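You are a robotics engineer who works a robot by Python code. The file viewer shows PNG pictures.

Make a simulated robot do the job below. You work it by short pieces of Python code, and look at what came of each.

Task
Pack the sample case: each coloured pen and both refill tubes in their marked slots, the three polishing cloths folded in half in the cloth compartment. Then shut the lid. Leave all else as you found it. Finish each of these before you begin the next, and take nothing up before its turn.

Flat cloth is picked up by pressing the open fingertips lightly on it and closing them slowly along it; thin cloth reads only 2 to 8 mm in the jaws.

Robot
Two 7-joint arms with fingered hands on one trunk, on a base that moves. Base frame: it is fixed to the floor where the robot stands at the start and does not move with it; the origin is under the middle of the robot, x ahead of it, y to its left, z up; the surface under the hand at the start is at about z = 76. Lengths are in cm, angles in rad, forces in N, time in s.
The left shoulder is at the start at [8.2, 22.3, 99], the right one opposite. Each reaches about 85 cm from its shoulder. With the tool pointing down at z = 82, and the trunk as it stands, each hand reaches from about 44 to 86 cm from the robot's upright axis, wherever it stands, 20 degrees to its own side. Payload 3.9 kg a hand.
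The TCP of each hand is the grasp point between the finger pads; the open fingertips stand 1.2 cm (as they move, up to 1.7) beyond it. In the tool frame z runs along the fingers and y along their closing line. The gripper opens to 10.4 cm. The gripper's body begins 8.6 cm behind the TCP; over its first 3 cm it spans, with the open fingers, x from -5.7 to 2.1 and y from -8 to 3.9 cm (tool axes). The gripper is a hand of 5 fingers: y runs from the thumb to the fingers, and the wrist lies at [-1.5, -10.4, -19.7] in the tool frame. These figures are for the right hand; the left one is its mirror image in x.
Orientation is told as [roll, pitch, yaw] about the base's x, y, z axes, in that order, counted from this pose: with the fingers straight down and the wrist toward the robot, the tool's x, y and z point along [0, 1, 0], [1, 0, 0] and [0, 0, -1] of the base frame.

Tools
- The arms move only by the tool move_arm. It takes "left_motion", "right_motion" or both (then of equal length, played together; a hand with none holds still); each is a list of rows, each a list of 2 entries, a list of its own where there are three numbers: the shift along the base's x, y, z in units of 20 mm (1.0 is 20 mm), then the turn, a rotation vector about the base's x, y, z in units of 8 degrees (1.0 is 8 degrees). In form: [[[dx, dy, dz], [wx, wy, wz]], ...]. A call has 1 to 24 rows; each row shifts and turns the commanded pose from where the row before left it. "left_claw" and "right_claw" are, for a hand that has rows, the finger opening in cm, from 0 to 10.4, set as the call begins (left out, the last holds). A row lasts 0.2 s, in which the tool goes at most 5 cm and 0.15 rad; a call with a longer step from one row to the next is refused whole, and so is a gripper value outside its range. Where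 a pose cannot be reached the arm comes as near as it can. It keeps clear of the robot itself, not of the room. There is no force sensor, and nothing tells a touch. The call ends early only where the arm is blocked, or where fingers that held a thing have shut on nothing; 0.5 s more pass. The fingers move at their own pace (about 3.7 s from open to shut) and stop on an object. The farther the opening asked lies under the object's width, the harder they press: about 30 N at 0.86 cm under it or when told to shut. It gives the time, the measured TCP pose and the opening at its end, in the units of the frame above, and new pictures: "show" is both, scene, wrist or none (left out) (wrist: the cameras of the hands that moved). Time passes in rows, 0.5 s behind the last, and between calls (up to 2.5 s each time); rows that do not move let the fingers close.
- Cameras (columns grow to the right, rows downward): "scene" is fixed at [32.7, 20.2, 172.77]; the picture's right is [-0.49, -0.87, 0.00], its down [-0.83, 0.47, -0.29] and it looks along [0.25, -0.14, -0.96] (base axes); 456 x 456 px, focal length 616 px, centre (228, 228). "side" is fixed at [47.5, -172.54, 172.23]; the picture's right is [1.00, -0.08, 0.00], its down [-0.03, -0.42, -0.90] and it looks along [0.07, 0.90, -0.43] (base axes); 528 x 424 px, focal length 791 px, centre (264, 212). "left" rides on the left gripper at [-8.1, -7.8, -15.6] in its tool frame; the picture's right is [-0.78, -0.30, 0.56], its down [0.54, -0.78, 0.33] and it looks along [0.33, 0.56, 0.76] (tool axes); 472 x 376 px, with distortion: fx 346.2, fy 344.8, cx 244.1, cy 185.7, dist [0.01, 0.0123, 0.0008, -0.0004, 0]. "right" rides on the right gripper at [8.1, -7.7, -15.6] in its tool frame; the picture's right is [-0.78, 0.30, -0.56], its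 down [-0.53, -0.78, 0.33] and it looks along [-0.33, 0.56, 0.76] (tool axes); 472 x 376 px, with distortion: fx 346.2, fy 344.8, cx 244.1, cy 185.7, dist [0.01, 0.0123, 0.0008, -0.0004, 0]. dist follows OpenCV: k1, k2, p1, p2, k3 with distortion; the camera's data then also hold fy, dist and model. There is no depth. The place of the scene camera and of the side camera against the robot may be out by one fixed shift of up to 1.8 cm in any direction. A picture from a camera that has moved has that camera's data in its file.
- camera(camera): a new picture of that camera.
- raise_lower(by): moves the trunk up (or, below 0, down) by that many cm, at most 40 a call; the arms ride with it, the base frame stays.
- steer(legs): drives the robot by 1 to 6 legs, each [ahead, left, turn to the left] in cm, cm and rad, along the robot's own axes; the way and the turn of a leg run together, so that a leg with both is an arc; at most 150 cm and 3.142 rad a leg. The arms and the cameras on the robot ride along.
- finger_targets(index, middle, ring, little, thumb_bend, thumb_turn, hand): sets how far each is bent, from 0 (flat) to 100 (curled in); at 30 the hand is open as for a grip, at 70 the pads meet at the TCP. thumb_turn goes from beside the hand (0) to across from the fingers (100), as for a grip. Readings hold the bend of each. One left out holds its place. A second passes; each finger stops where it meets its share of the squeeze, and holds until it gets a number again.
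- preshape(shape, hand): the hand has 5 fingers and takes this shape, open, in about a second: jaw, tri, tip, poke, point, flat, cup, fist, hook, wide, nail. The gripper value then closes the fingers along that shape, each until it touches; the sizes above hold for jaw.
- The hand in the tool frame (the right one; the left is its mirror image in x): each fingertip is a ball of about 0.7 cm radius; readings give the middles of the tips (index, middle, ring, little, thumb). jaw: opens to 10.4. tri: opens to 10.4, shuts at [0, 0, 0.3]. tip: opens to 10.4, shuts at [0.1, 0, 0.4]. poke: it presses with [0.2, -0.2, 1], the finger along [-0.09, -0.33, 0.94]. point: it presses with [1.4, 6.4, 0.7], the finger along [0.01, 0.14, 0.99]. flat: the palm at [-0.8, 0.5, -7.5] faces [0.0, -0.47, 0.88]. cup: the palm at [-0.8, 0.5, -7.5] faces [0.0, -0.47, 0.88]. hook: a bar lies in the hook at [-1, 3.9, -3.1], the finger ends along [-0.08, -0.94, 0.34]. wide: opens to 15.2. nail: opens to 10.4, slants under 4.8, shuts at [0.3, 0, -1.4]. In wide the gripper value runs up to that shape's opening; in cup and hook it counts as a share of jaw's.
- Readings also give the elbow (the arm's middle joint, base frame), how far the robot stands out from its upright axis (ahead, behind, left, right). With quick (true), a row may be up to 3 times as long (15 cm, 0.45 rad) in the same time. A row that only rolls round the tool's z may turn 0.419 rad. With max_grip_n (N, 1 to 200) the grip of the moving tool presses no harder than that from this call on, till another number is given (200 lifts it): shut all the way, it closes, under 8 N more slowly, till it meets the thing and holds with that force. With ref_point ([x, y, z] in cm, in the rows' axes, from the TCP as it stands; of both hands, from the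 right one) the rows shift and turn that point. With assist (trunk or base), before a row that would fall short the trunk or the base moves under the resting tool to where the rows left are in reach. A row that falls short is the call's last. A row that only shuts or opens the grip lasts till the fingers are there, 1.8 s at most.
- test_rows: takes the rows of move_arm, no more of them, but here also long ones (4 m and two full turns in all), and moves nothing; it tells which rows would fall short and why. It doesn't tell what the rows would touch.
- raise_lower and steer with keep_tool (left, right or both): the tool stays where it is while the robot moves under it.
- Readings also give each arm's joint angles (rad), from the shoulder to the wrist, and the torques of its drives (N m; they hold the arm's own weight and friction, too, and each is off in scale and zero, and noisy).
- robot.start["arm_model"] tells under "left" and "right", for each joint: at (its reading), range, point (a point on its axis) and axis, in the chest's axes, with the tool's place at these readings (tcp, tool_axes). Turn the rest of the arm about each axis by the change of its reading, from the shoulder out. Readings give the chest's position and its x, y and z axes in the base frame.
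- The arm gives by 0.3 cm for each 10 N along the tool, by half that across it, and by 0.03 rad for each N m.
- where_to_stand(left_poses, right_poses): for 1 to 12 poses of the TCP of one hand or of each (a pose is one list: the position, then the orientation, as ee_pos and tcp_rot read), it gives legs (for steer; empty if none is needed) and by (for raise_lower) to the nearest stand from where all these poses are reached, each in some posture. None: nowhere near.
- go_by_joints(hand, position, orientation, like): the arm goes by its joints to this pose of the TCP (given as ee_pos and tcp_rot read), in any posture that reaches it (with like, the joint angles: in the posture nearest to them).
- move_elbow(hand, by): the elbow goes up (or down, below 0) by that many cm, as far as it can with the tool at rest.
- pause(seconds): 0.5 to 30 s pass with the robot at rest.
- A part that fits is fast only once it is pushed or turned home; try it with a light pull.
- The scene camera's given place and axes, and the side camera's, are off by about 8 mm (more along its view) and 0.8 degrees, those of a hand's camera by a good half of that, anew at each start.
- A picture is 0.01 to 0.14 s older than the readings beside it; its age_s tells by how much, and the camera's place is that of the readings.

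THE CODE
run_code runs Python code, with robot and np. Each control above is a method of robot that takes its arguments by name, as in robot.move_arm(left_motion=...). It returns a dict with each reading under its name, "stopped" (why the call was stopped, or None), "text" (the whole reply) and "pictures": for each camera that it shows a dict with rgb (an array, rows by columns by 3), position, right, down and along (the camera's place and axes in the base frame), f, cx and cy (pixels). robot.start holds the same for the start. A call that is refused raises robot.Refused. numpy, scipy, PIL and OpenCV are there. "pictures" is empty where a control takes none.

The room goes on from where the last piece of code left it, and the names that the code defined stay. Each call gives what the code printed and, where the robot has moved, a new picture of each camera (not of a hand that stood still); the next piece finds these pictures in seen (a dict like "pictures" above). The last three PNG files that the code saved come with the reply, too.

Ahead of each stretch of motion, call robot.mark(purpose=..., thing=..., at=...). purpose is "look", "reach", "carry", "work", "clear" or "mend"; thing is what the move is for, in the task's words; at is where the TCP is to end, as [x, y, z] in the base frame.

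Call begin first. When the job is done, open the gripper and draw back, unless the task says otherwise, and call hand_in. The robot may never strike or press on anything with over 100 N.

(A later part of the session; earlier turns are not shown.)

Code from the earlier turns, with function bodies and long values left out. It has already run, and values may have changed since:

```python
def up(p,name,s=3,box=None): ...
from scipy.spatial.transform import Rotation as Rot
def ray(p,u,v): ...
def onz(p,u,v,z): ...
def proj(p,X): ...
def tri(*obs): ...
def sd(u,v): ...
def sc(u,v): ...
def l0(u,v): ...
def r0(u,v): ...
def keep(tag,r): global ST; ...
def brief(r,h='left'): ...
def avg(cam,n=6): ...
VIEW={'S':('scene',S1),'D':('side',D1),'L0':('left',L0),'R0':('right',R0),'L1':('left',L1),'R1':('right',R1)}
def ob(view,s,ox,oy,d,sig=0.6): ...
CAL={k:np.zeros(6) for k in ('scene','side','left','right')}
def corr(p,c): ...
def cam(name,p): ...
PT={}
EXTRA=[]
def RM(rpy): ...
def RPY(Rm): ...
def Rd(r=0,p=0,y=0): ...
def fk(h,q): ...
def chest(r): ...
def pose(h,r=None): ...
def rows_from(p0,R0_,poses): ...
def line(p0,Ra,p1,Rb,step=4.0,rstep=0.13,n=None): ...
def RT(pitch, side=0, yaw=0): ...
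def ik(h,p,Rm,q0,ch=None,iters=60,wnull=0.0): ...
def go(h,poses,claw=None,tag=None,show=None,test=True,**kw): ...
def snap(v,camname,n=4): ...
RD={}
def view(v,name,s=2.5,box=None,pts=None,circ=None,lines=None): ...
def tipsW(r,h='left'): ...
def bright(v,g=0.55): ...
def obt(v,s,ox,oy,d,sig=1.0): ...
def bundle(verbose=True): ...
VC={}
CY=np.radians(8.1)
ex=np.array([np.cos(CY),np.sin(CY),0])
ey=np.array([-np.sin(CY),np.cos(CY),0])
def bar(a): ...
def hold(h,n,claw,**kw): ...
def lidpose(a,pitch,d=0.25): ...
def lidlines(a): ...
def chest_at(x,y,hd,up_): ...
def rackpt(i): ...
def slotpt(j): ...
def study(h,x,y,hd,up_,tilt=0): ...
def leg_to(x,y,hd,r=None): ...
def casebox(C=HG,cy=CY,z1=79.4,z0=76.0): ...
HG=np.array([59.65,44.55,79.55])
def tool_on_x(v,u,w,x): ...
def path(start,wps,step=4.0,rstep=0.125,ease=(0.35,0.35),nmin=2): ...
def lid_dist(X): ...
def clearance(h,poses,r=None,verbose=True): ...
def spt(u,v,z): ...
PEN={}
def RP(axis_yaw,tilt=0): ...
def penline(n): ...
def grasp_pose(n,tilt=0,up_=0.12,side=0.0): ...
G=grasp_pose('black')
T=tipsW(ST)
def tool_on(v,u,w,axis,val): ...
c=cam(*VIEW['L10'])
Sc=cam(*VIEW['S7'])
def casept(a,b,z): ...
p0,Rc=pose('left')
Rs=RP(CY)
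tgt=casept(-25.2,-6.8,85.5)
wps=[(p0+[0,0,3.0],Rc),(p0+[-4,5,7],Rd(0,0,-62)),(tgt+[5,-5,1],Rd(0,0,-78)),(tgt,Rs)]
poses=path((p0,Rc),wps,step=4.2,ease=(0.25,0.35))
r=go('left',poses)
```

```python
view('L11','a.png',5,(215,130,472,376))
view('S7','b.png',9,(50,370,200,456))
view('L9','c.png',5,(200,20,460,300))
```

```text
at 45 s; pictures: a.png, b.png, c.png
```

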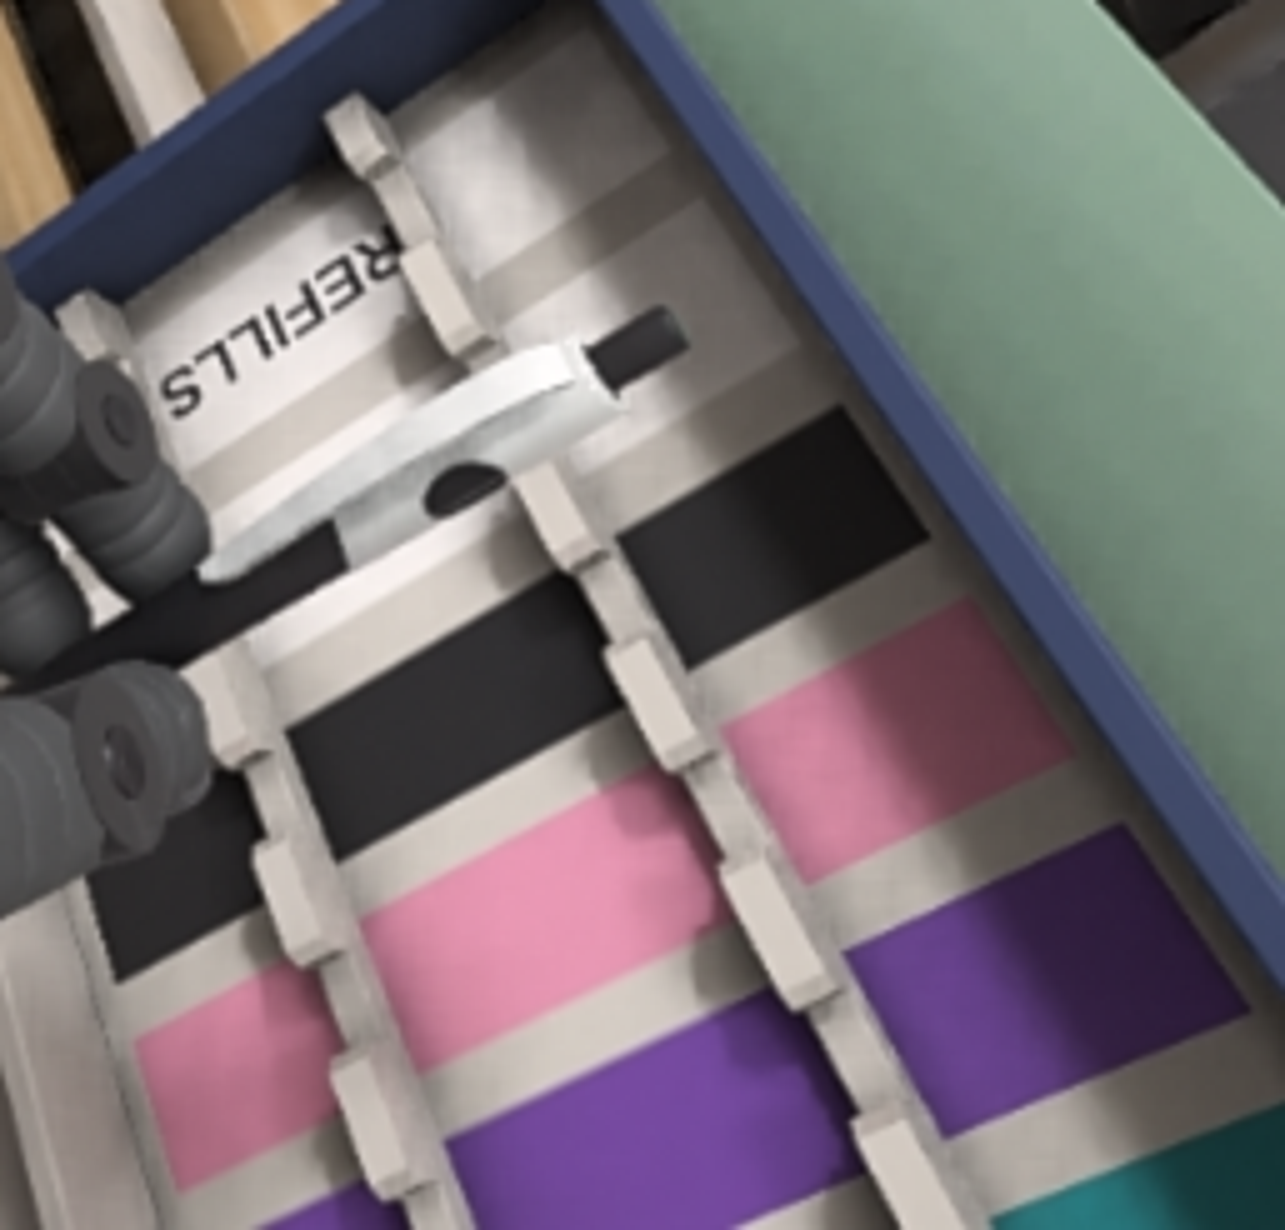

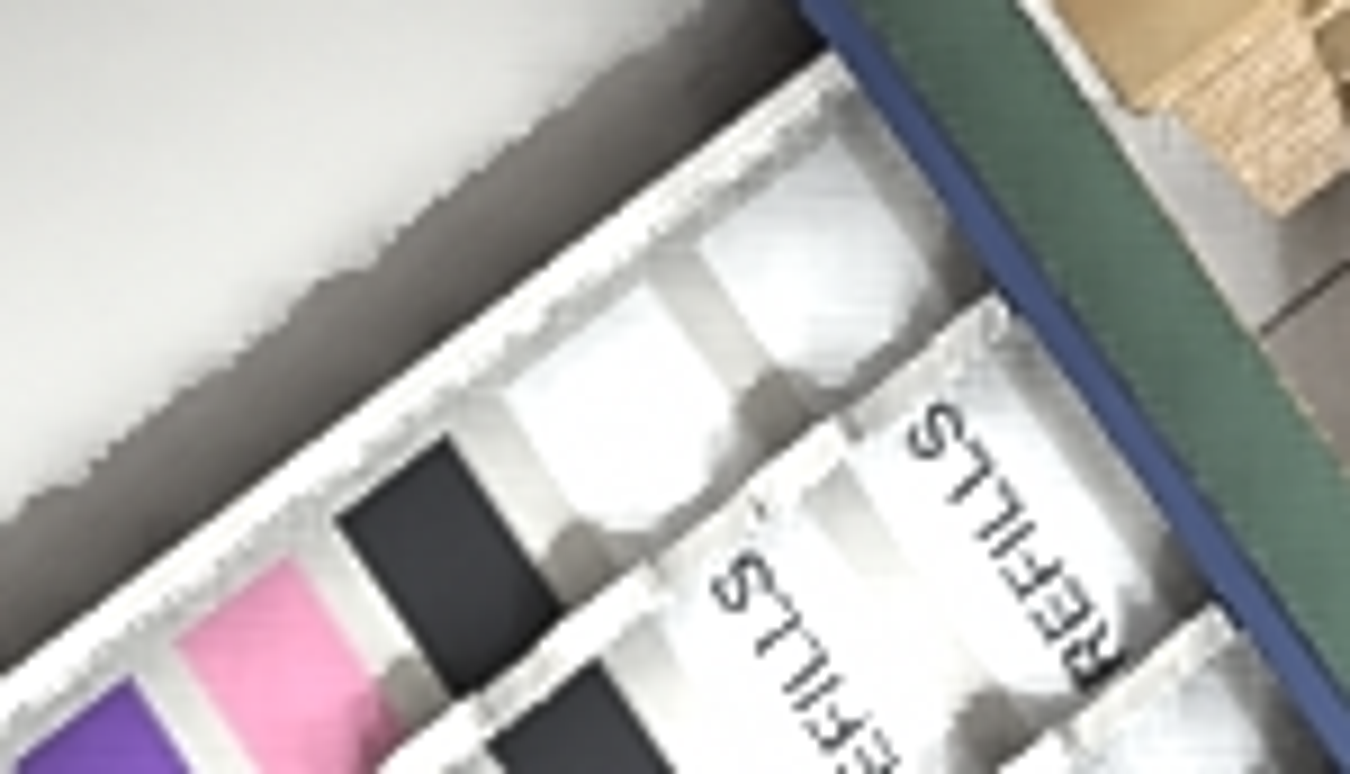

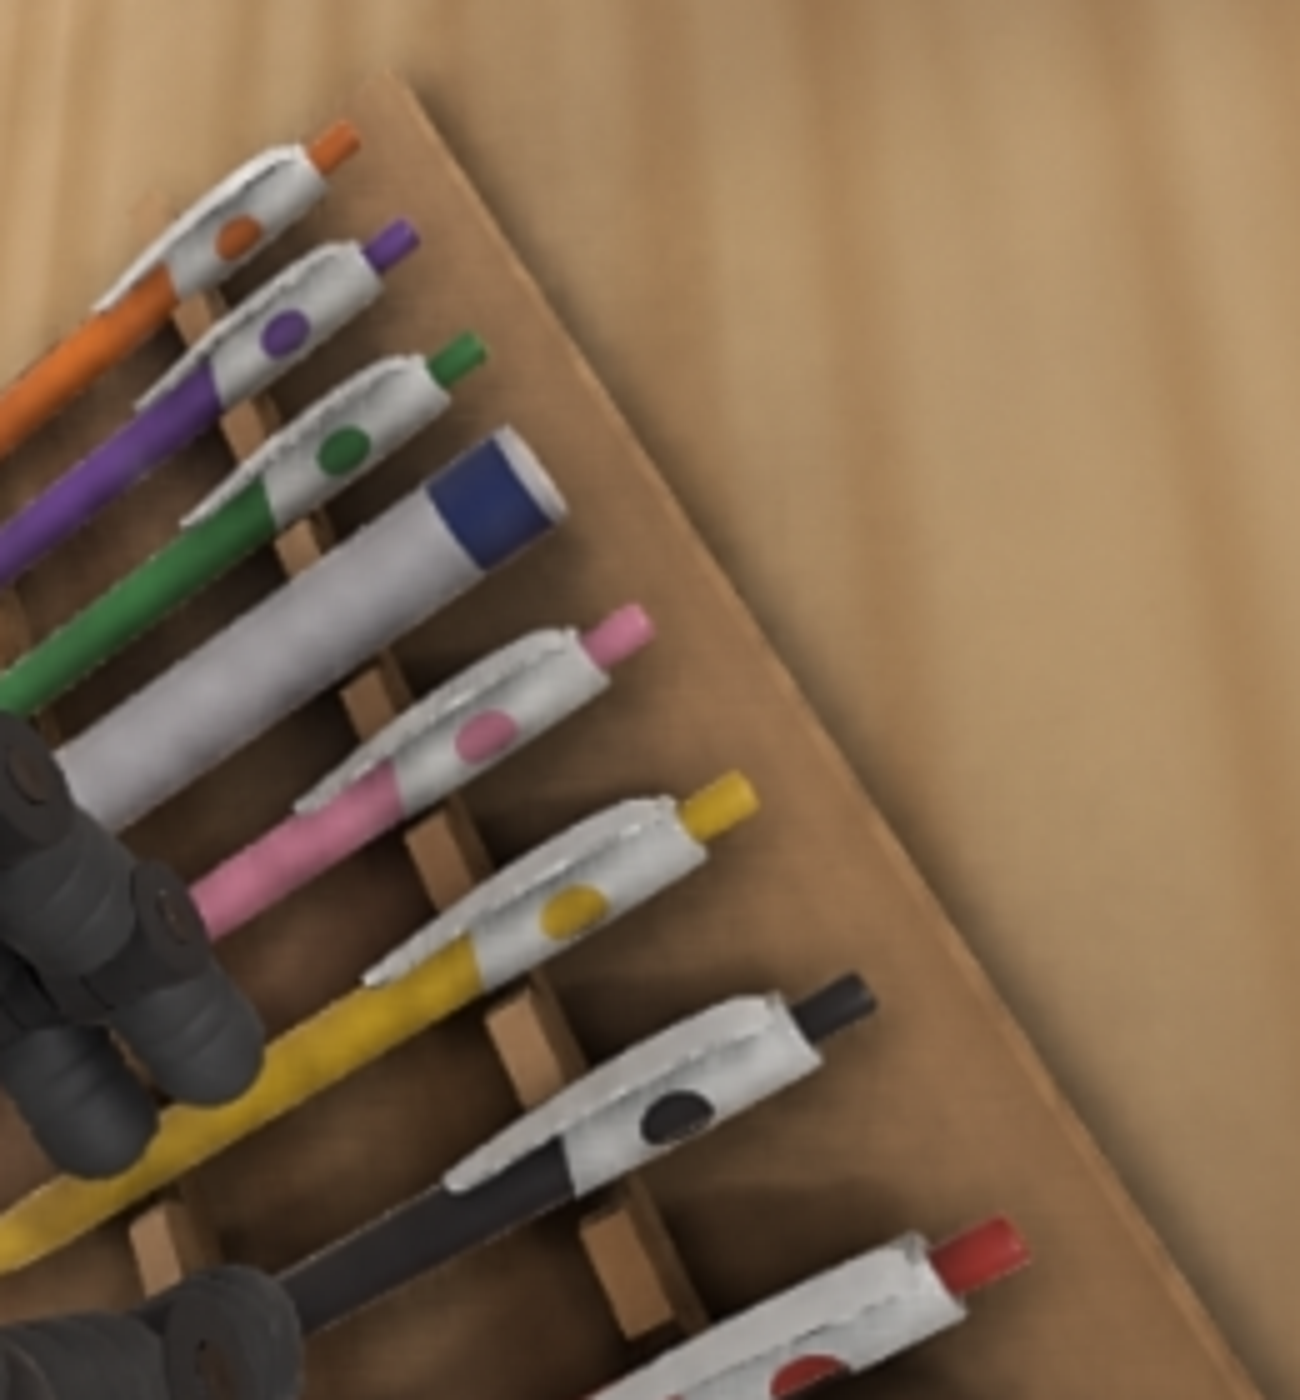

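```python
ob('L9',5,200,20,dict(orange_btn=(352,131),purple_btn=(412,231),green_btn=(479,344),pink_btn=(645,616),yellow_btn=(747,787),rk_nr=(390,72)),0.7)
ob('L9',2.7,0,0,dict(red_tip=(552,980),pink_tip=(484,657),orange_tip=(428,373)),0.7)
ob('L11',5,215,130,dict(k_bl=(117,985),p_br=(134,1041),p_bl=(181,1192),k_m=(288,733),p_fl=(1075,755),k_fr=(841,405),k_fl=(931,539),p_fr=(973,595),u_fr=(1126,822),u_fl=(1250,1012)),0.6)
ob('L11',2.7,0,0,dict(rk_nr=(219,196),orange_tip=(82,373),purple_tip=(89,392),orange_btn=(194,208),pink_btn=(244,269),gt_fr=(1024,188),c2_fr=(873,271)),0.8)
ob('S7',9,50,370,dict(k_bl=(334,518),p_br=(292,554),p_bl=(172,641),k_m=(598,657)),0.4)
ob('D',6,100,120,dict(gt_fr=(122,724)),0.6)
ob('D7',4.5,100,20,dict(c2_fr=(165,915)),0.7)
EXTRA.append(lambda Q:np.array([Q[n][2]-Q['k_bl'][2] for n in ('p_br','p_bl','k_m')])/0.03)
sg=bundle()
for n in ('k_bl','p_br','p_bl','k_m','gt_fr','c2_fr','teal_tip','red_tip','orange_tip','pink_btn','rk_nl','rk_nr','wt_nl'): print(n,PT[n],sg[n])
zf=PT['k_bl'][2]; c=corr(VIEW['L11'][1],CAL['left']+VC['L11'])
def cc(X): return np.array([(X-HG)@ex,(X-HG)@ey,X[2]])
F={n:onz(c,215+u/5,130+v/5,zf) for n,(u,v) in dict(k_bl=(117,985),p_br=(134,1041),p_bl=(181,1192),k_fr=(841,405),k_fl=(931,539),p_fr=(973,595),p_fl=(1075,755),u_fr=(1126,822),u_fl=(1250,1012),t8_fr=(700,197),t8_fl=(798,345),t9_fr=(588,25),t9_fl=(667,152),rail1=(619,537),rail1b=(846,952),rail2=(288,733),rail2b=(445,1140),div=(165,1225)).items()}
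for n in F: print(n,cc(F[n]))
for z in (77.6,77.9,78.2):
    print(z,[cc(onz(c,215+u/5,130+v/5,z))[:2] for u,v in [(545,460),(590,533),(648,637),(697,729),(765,857),(823,972),(850,1122),(720,868)]])
```

```text
scene [ 0.01 -1.43  2.36] [ 0.24  0.89 -1.32] +- [0.54 0.56 0.2 ] [0.33 0.32 0.13]
side [0.44 0.37 0.17] [ 0.52  0.12 -0.06] +- [0.7  0.57 0.62] [0.15 0.19 0.17]
left [ 0.64 -0.26 -0.01] [ 0.74 -0.12 -0.08] +- [0.07 0.07 0.1 ] [0.16 0.15 0.12]
right [-0.29  0.42 -0.08] [-0.2   0.16 -0.38] +- [0.09 0.08 0.13] [0.16 0.16 0.14]
rms 0.5684331810248617
  big R2 wt_fl [ 1.55 -0.26]
  big L11 rk_nr [-1.57 -0.3 ]
  big L1 tip [2.1  0.26]
  big L2 tip [-1.31 -0.76]
k_bl [41.99 35.99 76.76] [0.1  0.07 0.17]
p_br [41.83 36.83 76.76] [0.1  0.07 0.17]
p_bl [41.49 39.   76.76] [0.11 0.07 0.17]
k_m [38.07 33.21 76.76] [0.09 0.08 0.17]
gt_fr [24.41 19.84 76.  ] [0.11 0.17 0.18]
c2_fr [28.95 22.74 79.62] [0.11 0.18 0.19]
teal_tip [65.88 17.26 77.86] [0.11 0.08 0.13]
red_tip [68.84 12.13 77.85] [0.11 0.07 0.14]
orange_tip [79.16 -6.06 77.92] [0.15 0.11 0.14]
pink_btn [61.3  -2.67 78.02] [0.1  0.08 0.15]
rk_nl [51.71 12.06 76.65] [0.08 0.07 0.13]
rk_nr [ 67.54 -15.47  76.64] [0.12 0.11 0.14]
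wt_nl [41.61 21.74 75.99] [0.09 0.07 0.16]
k_bl [-18.69  -5.99  76.76]
p_br [-18.71  -5.13  76.76]
p_bl [-18.78  -2.95  76.76]
k_fr [-32.57  -8.38  76.76]
k_fl [-32.6   -6.2   76.76]
p_fr [-32.65  -5.33  76.76]
p_fl [-32.62  -3.15  76.76]
u_fr [-32.69  -2.27  76.76]
u_fl [-32.67  -0.1   76.76]
t8_fr [-32.49 -12.31  76.76]
t8_fl [-32.52  -9.46  76.76]
t9_fr [-32.48 -16.13  76.76]
t9_fl [-32.45 -13.29  76.76]
rail1 [-28.99  -8.3   76.76]
rail1b [-29.06  -2.22  76.76]
rail2 [-22.96  -8.18  76.76]
rail2b [-23.04  -2.15  76.76]
div [-18.36  -2.64  76.76]
77.6 [array([-28.73,  -9.53]), array([-28.83,  -8.23]), array([-28.88,  -6.55]), array([-28.89,  -5.18]), array([-28.9 ,  -3.44]), array([-28.88,  -2.01]), array([-28.34,  -0.5 ]), array([-28.33,  -3.55])]
77.9 [array([-28.8 ,  -9.39]), array([-28.89,  -8.11]), array([-28.94,  -6.45]), array([-28.95,  -5.1 ]), array([-28.97,  -3.38]), array([-28.94,  -1.97]), array([-28.42,  -0.48]), array([-28.4 ,  -3.49])]
78.2 [array([-28.87,  -9.26]), array([-28.96,  -7.99]), array([-29.01,  -6.35]), array([-29.02,  -5.02]), array([-29.03,  -3.32]), array([-29.01,  -1.94]), array([-28.49,  -0.46]), array([-28.47,  -3.43])]
at 45 s; pictures: none, as the robot has not moved
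```

```python
CY=np.radians(8.9); ex=np.array([np.cos(CY),np.sin(CY),0]); ey=np.array([-np.sin(CY),np.cos(CY),0])
HG=np.array([59.6,44.85,79.6])
for n in F: print(n,cc(F[n]))
print('c2_fr',cc(PT['c2_fr']))
print('front wall top inner',[cc(onz(c,215+u/5,130+v/5,79.62)) for u,v in [(592,0),(1285,992)]],'outer',[cc(onz(c,215+u/5,130+v/5,79.62)) for u,v in [(648,0),(1285,912)]])
print('right wall top inner',[cc(onz(c,215+u/5,130+v/5,79.62)) for u,v in [(20,272),(400,2)]],'outer',[cc(onz(c,215+u/5,130+v/5,79.62)) for u,v in [(10,250),(350,0)]])
print('right wall floor',[cc(onz(c,215+u/5,130+v/5,zf)) for u,v in [(130,298),(540,10)]])
for z in (78.8,79.2,79.6): print('divider top',z,[cc(onz(c,u/2.7,v/2.7,z)) for u,v in [(562,860),(575,857),(604,1012),(618,1010)]],[cc(onz(cam(*VIEW['S7']),50+u/9,370+v/9,z)) for u,v in [(400,362),(415,385)]])
for uv in [(680,325),(340,543),(120,650)]:
    print([tool_on('L11',215+uv[0]/5,130+uv[1]/5,1,y) for y in (-0.15,-0.05)])
```

```text
k_bl [-18.77  -6.04  76.76]
p_br [-18.78  -5.17  76.76]
p_bl [-18.82  -2.99  76.76]
k_fr [-32.68  -8.23  76.76]
k_fl [-32.68  -6.05  76.76]
p_fr [-32.72  -5.18  76.76]
p_fl [-32.66  -2.99  76.76]
u_fr [-32.71  -2.12  76.76]
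u_fl [-32.67   0.06  76.76]
t8_fr [-32.66 -12.16  76.76]
t8_fl [-32.65  -9.31  76.76]
t9_fr [-32.7  -15.98  76.76]
t9_fl [-32.62 -13.14  76.76]
rail1 [-29.1   -8.19  76.76]
rail1b [-29.09  -2.12  76.76]
rail2 [-23.07  -8.16  76.76]
rail2b [-23.07  -2.13  76.76]
div [-18.4   -2.69  76.76]
c2_fr [-33.71 -17.1   79.62]
front wall top inner [array([-33.09, -14.25,  79.62]), array([-33.2 ,   0.15,  79.62])] outer [array([-33.72, -13.69,  79.62]), array([-33.62,  -0.45,  79.62])]
right wall top inner [array([-22.8 , -16.54,  79.62]), array([-30.7 , -16.37,  79.62])] outer [array([-22.76, -17.08,  79.62]), array([-30.04, -17.02,  79.62])]
right wall floor [array([-23.27, -16.86,  76.76]), array([-32.19, -16.8 ,  76.76])]
divider top 78.8 [array([-17.68,  -7.08,  78.8 ]), array([-18.14,  -6.97,  78.8 ]), array([-17.81,  -3.04,  78.8 ]), array([-18.25,  -2.94,  78.8 ])] [array([-17.65,  -8.49,  78.8 ]), array([-18.08,  -8.48,  78.8 ])]
divider top 79.2 [array([-17.98,  -6.93,  79.2 ]), array([-18.43,  -6.82,  79.2 ]), array([-18.11,  -2.96,  79.2 ]), array([-18.54,  -2.86,  79.2 ])] [array([-17.7 ,  -8.54,  79.2 ]), array([-18.13,  -8.54,  79.2 ])]
divider top 79.6 [array([-18.27,  -6.78,  79.6 ]), array([-18.72,  -6.67,  79.6 ]), array([-18.4 ,  -2.89,  79.6 ]), array([-18.82,  -2.78,  79.6 ])] [array([-17.75,  -8.6 ,  79.6 ]), array([-18.18,  -8.59,  79.6 ])]
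[array([-7.04, -0.15,  0.51]), array([-7.01, -0.05,  0.72])]
[array([-2.82, -0.15,  0.77]), array([-2.74, -0.05,  0.98])]
[array([-0.19, -0.15,  0.23]), array([-0.07, -0.05,  0.43])]
at 45 s; pictures: none, as the robot has not moved
```

```python
SB=dict(red=14.22,orange=11.17,yellow=8.12,green=5.07,teal=2.02,purple=-1.03,pink=-4.08,black=-7.13,t8=-10.73,t9=-14.56)
SA=-25.7
def place_pose(n,inhand,tilt=0,z=78.1,db=0):
    Rm=RP(CY,tilt); return casept(SA,SB[n]+db,z)-Rm@np.array(inhand),Rm
G=place_pose('black',[-0.04,-0.1,0.68])
r=go('left',path(pose('left'),[(G[0]+[0,0,3],G[1]),G],step=2.0,ease=(0.4,0.2))); brief(r); print(G[0],RPY(G[1]))
snap('L12','left')
def slotline(n,z=77.9): return [casept(SA-7,SB[n],z),casept(SA,SB[n],z),casept(SA+7,SB[n],z)]
view('L12','a.png',3.5,(120,100,472,376),lines=[slotline(n) for n in SB])
```

```text
stopped None t 46.4 left [35.42, 33.71, 78.68] [0.002, -0.005, -1.421] w 0.38 elbow [16.4, 46.9, 122.0] base [11.5, -7.64, -0.099]
[35.37 33.74 78.78] [ 0.    0.   -1.42]
at 46 s; pictures: scene, left, side, a.png
```

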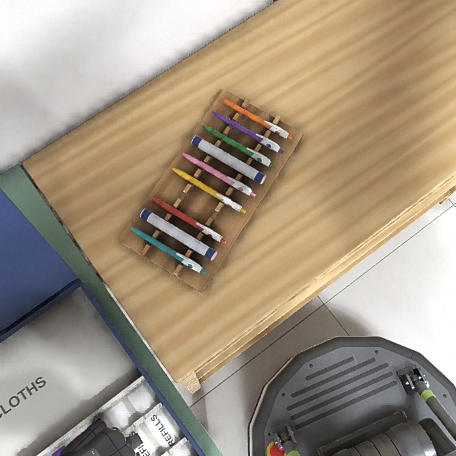

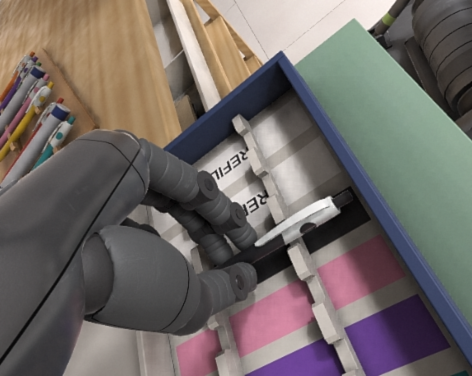

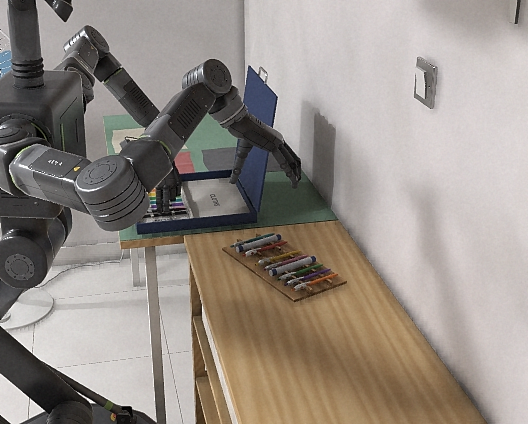

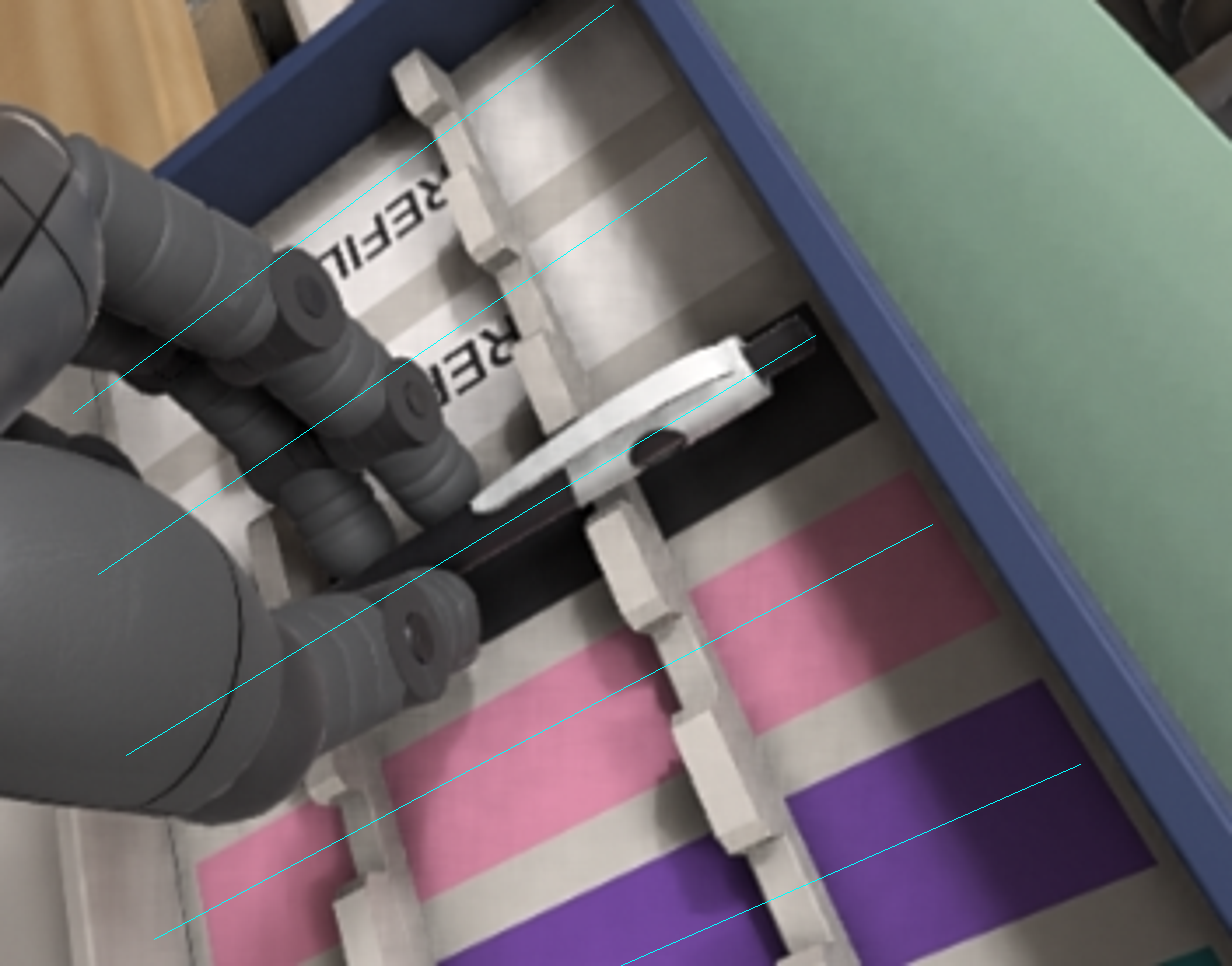

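```python
robot.mark(purpose='clear',thing='the black pen',at=list(pose('left')[0]+[0,0,3.5]))
r=hold('left',1,1.4); brief(r); print(r['left_fingertips'])
snap('L13','left')
view('L13','a.png',3.5,(120,100,472,376),lines=[slotline(n) for n in SB])
def to_pen(n,G,claw=None,h=3.5,name=None):
    p0,Rc=pose('left'); mid=lambda t:Rot.from_rotvec(t*Rot.from_matrix(G[1]@Rc.T).as_rotvec()).as_matrix()@Rc
    top=G[0]+[0,0,h]; d=(top-p0)*[1,1,0]; d/=np.linalg.norm(d)
    a=p0+[0,0,3.2]; b=p0+d*6; b[2]=85.0; c_=top-d*6; c_[2]=84.6
    poses=path((p0,Rc),[(a,Rc),(b,mid(0.15)),(c_,mid(0.88)),(top,G[1])],step=4.3,ease=(0.25,0.3)); clearance('left',poses)
    robot.mark(purpose='reach',thing=name or 'the %s pen'%n,at=list(G[0]))
    r=go('left',poses,claw=claw); brief(r); print(r['left_fingertips'])
    v='pre_'+n; snap(v,'left'); T=tipsW(ST)
    view(v,'b.png',3.5,(120,100,472,376),lines=[penline(k) for k in PEN if k not in DONE],circ=[(T[i],0.7) for i in (0,1,4)])
DONE=['black']
G=grasp_pose('red',12,0.05,0.25)
to_pen('red',G)
```

```text
stopped None t 47.7 left [35.42, 33.73, 78.71] [0.002, -0.003, -1.421] w 1.36 elbow [16.4, 46.9, 122.1] base [11.5, -7.64, -0.099]
[[-0.92, 1.39, 0.35], [0.85, 1.34, 0.43], [2.49, -0.74, -5.9], [3.54, -0.75, -6.5], [-0.03, -1.45, 0.32]]
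rows 12 min arm-lid 7.9 at 8 tcp-lid 14.5 lowest arm z 93.0 ik err 0.01
stopped None t 51.1 left [63.0, 8.4, 81.69] [-0.003, 0.213, -1.033] w 1.4 elbow [38.2, 34.1, 105.4] base [11.5, -7.64, -0.099]
[[-0.92, 1.39, 0.35], [0.85, 1.34, 0.43], [2.48, -0.6, -5.59], [3.58, -0.8, -6.24], [-0.03, -1.45, 0.32]]
at 51 s; pictures: scene, left, side, a.png, b.png
```

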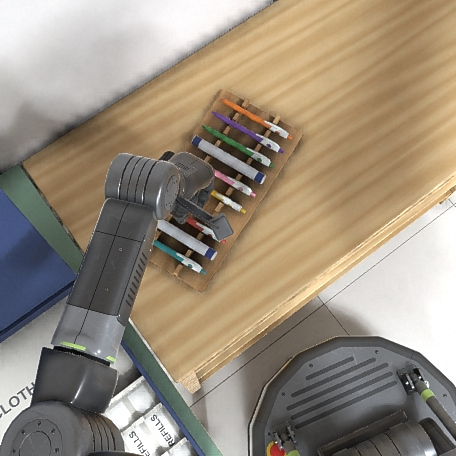

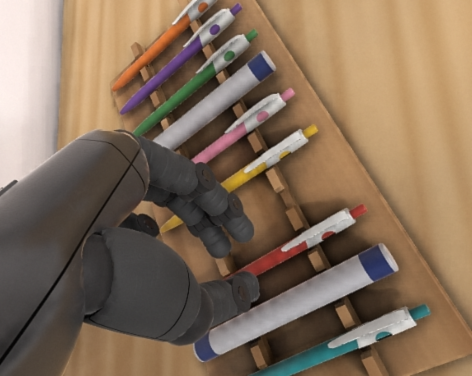

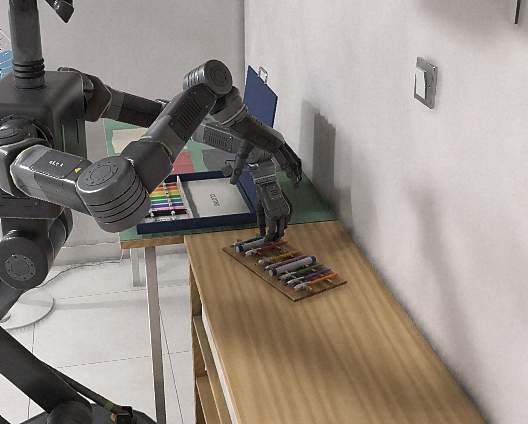

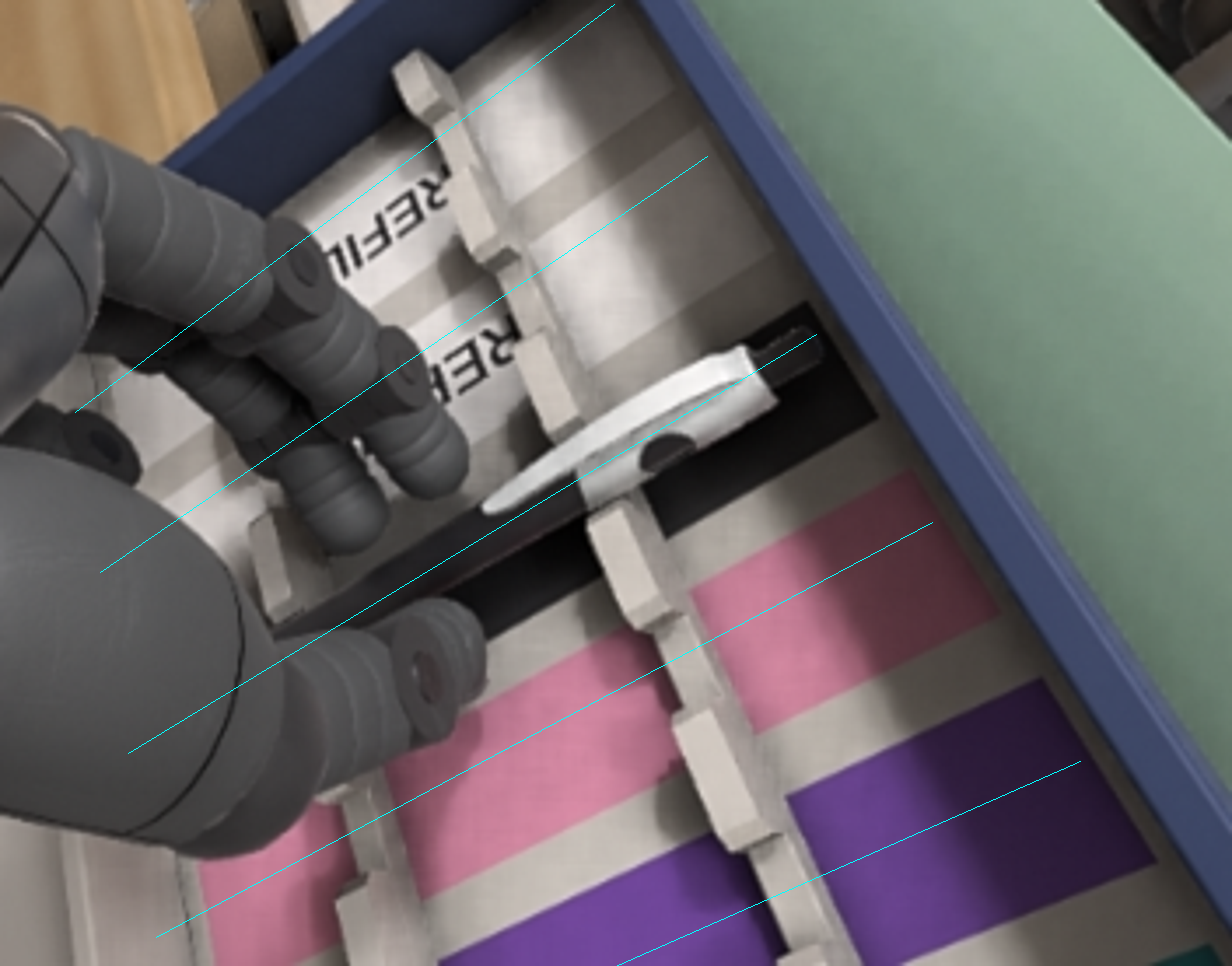

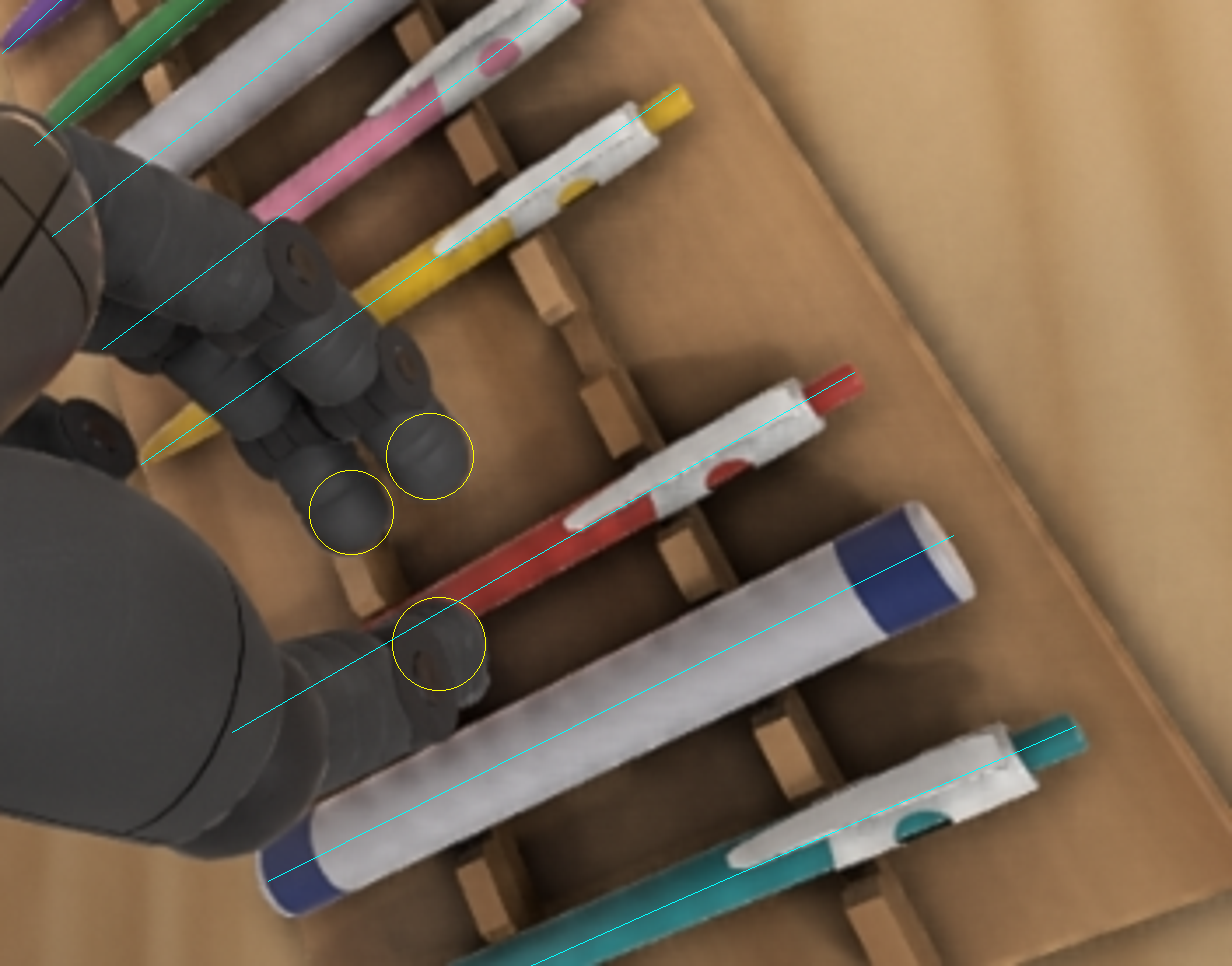

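```python
for n in PEN: PEN[n]=(PEN[n][0],np.radians(30.15))
def pick(n,G,force=8):
    r=go('left',path(pose('left'),[G],step=1.6,ease=(0.5,0.2))); print('at',np.array(r['left_ee_pos'])-G[0],np.array(r['left_tcp_rot'])-RPY(G[1]))
    r=hold('left',1,0,max_grip_n=force); brief(r); print(r['left_fingertips'])
    snap('g_'+n,'left'); return r
def carry(n,G,h=4.0,name=None):
    p0,Rc=pose('left'); mid=lambda t:Rot.from_rotvec(t*Rot.from_matrix(G[1]@Rc.T).as_rotvec()).as_matrix()@Rc
    top=G[0]+[0,0,h]; d=(top-p0)*[1,1,0]; d/=np.linalg.norm(d)
    a=p0+[0,0,2.8]; b=p0+d*6; b[2]=84.8; c_=top-d*6; c_[2]=85.0
    poses=path((p0,Rc),[(a,Rc),(b,mid(0.15)),(c_,mid(0.88)),(top,G[1])],step=4.2,ease=(0.22,0.3)); clearance('left',poses)
    robot.mark(purpose='carry',thing=name or 'the %s pen'%n,at=list(G[0]))
    r=go('left',poses); brief(r); print(r['left_fingertips'],r['left_joint angles'])
    v='h_'+n; snap(v,'left')
    p,Rm=pose('left'); inh=lambda y,z:[p+Rm@np.array([x,y,z]) for x in (-7,0,7)]
    view(v,'a.png',3.5,(120,100,472,376),lines=[slotline(k,76.75) for k in SB]+[inh(-0.1,0.55)])
G=grasp_pose('red',12,0.05,0.22)
r=pick('red',G)
view('g_red','b.png',3.5,(120,100,472,376),lines=[penline(k) for k in PEN if k not in DONE])
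if r['left_grip_width']>0.25:
    G=place_pose('red',[0,-0.1,0.55],23,78.0,-0.12); carry('red',G)
```

```text
at [0.04 0.06 0.09] [ 0.01  0.   -0.  ]
stopped None t 53.5 left [63.05, 8.52, 78.26] [0.005, 0.211, -1.049] w 0.53 elbow [37.9, 33.5, 104.0] base [11.5, -7.64, -0.099]
[[-0.91, 0.9, 0.41], [0.88, 1.05, 0.25], [2.5, -0.67, -6.07], [3.57, -0.69, -6.7], [-0.02, -0.99, 0.3]]
rows 16 min arm-lid 6.4 at 3 tcp-lid 10.9 lowest arm z 93.8 ik err 0.0
stopped None t 57.2 left [31.98, 54.59, 82.43] [-0.005, 0.4, -1.414] w 0.53 elbow [13.0, 46.41, 125.0] base [11.5, -7.64, -0.099]
[[-0.91, 0.9, 0.41], [0.88, 1.05, 0.25], [2.47, -0.54, -6.58], [3.73, -0.65, -7.02], [-0.02, -0.99, 0.3]] [0.782, 1.89, -1.564, 1.545, 2.218, -0.902, -1.995]
at 57 s; pictures: scene, left, side, b.png, a.png
```

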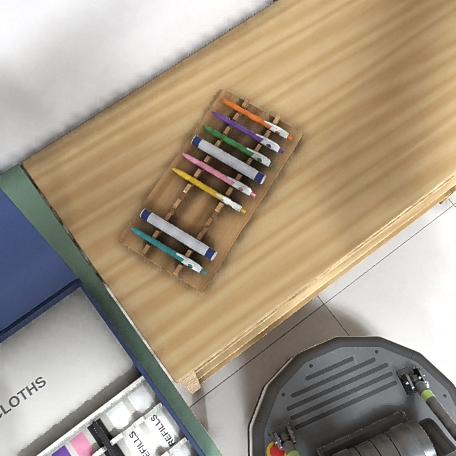

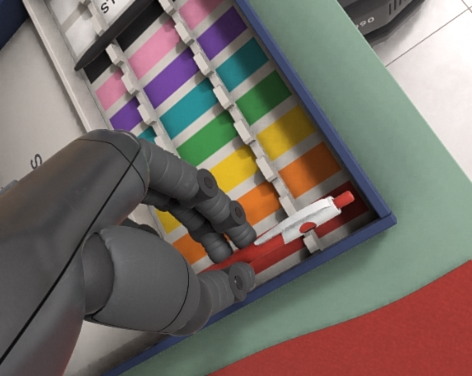

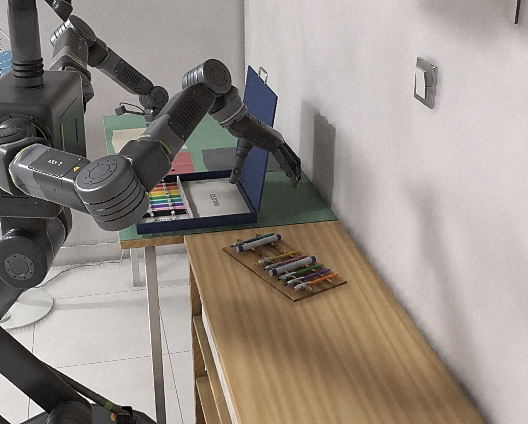

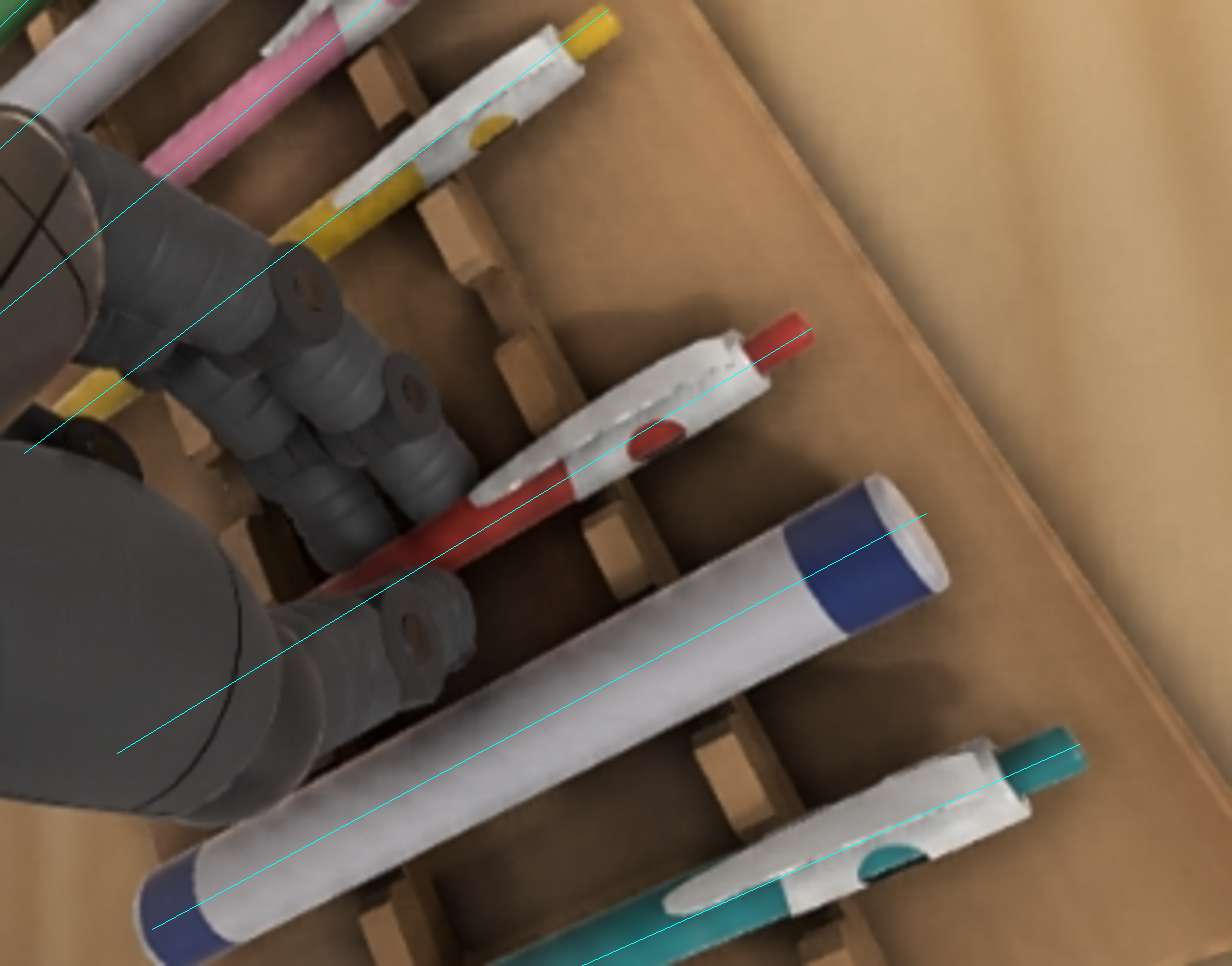

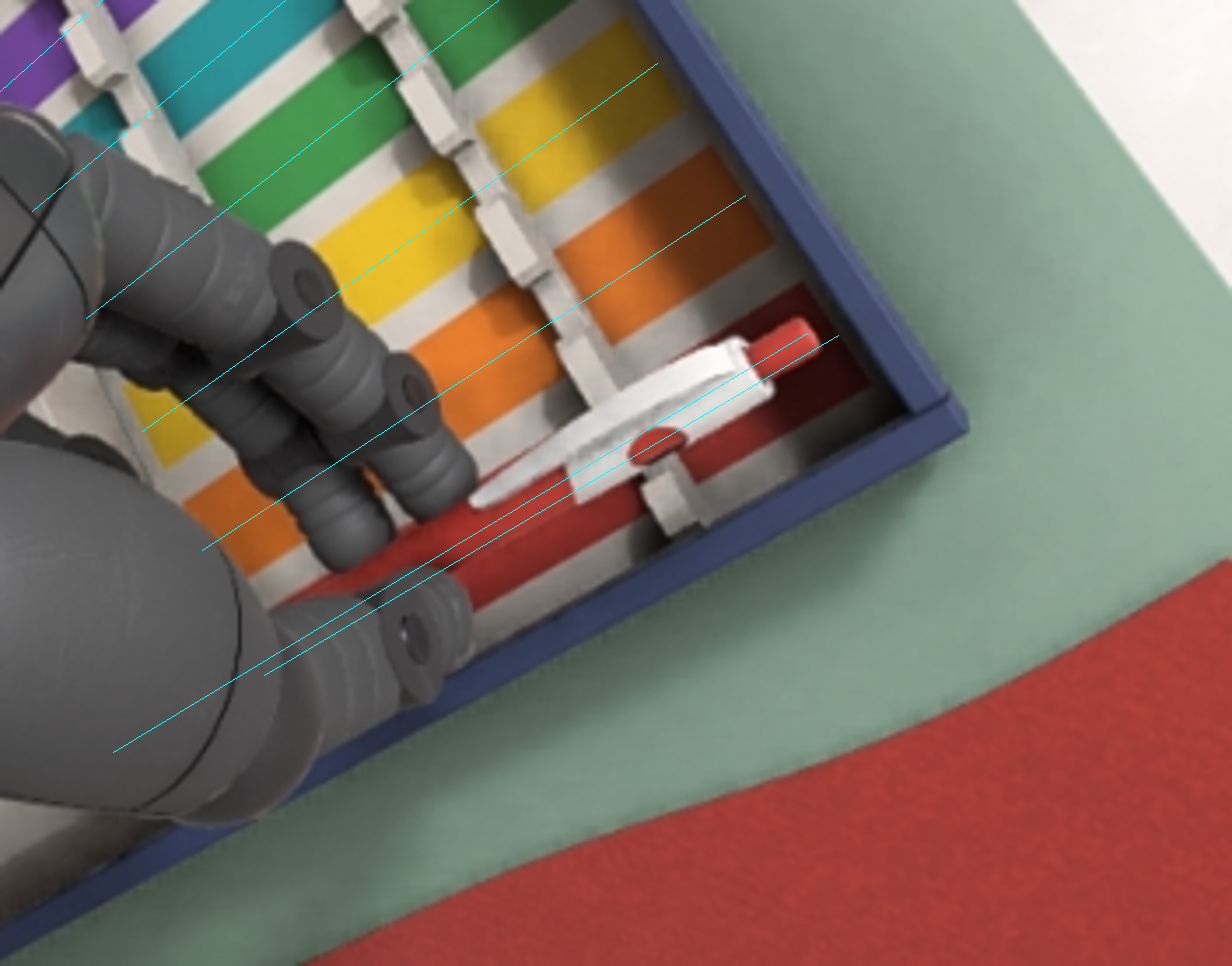

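```python
c=cam(*VIEW['h_red']); print([cc(onz(c,120+u/3.5,100+v/3.5,79.6)) for u,v in [(912,410),(968,428),(480,648)]])
def put(n,G,claw=1.3,name=None):
    r=go('left',path(pose('left'),[G],step=1.7,ease=(0.5,0.2))); print('at',np.array(r['left_ee_pos'])-G[0],np.array(r['left_tcp_rot'])-RPY(G[1]),r['left_grip_width'])
    snap('p_'+n,'left')
    robot.mark(purpose='clear',thing=name or 'the %s pen'%n,at=list(G[0]+[0,0,3.2]))
    r=hold('left',1,claw); brief(r); print(r['left_fingertips'])
    snap('r_'+n,'left'); DONE.append(n)
    view('r_'+n,'a.png',3.5,(120,100,472,376),lines=[slotline(k,77.8 if k[0]!='t' or k=='teal' else 78.25) for k in SB])
put('red',G,1.3)
G=grasp_pose('orange',4,0.0,0.05)
to_pen('orange',G)
```

```text
[array([-33.22,  15.85,  79.6 ]), array([-33.75,  16.48,  79.6 ]), array([-24.9 ,  15.82,  79.6 ])]
at [ 0.06 -0.06  0.07] [-0.  0.  0.] 0.53
stopped None t 60.3 left [32.17, 54.38, 78.51] [-0.003, 0.401, -1.414] w 1.15 elbow [14.9, 46.8, 122.9] base [11.5, -7.64, -0.099]
[[-0.93, 1.27, 0.4], [0.97, 1.25, 0.4], [2.52, -0.74, -5.96], [3.7, -0.75, -6.53], [0.13, -1.43, 0.28]]
rows 21 min arm-lid 6.8 at 12 tcp-lid 11.7 lowest arm z 94.7 ik err 0.0
stopped None t 65.7 left [73.32, -9.45, 81.6] [0.005, 0.075, -1.045] w 1.15 elbow [45.4, 16.7, 105.2] base [11.5, -7.64, -0.099]
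[[-0.93, 1.27, 0.4], [0.9, 1.42, 0.4], [2.56, -0.63, -5.65], [3.74, -0.83, -6.18], [0.08, -1.4, 0.32]]
at 66 s; pictures: scene, left, side, a.png, b.png
```

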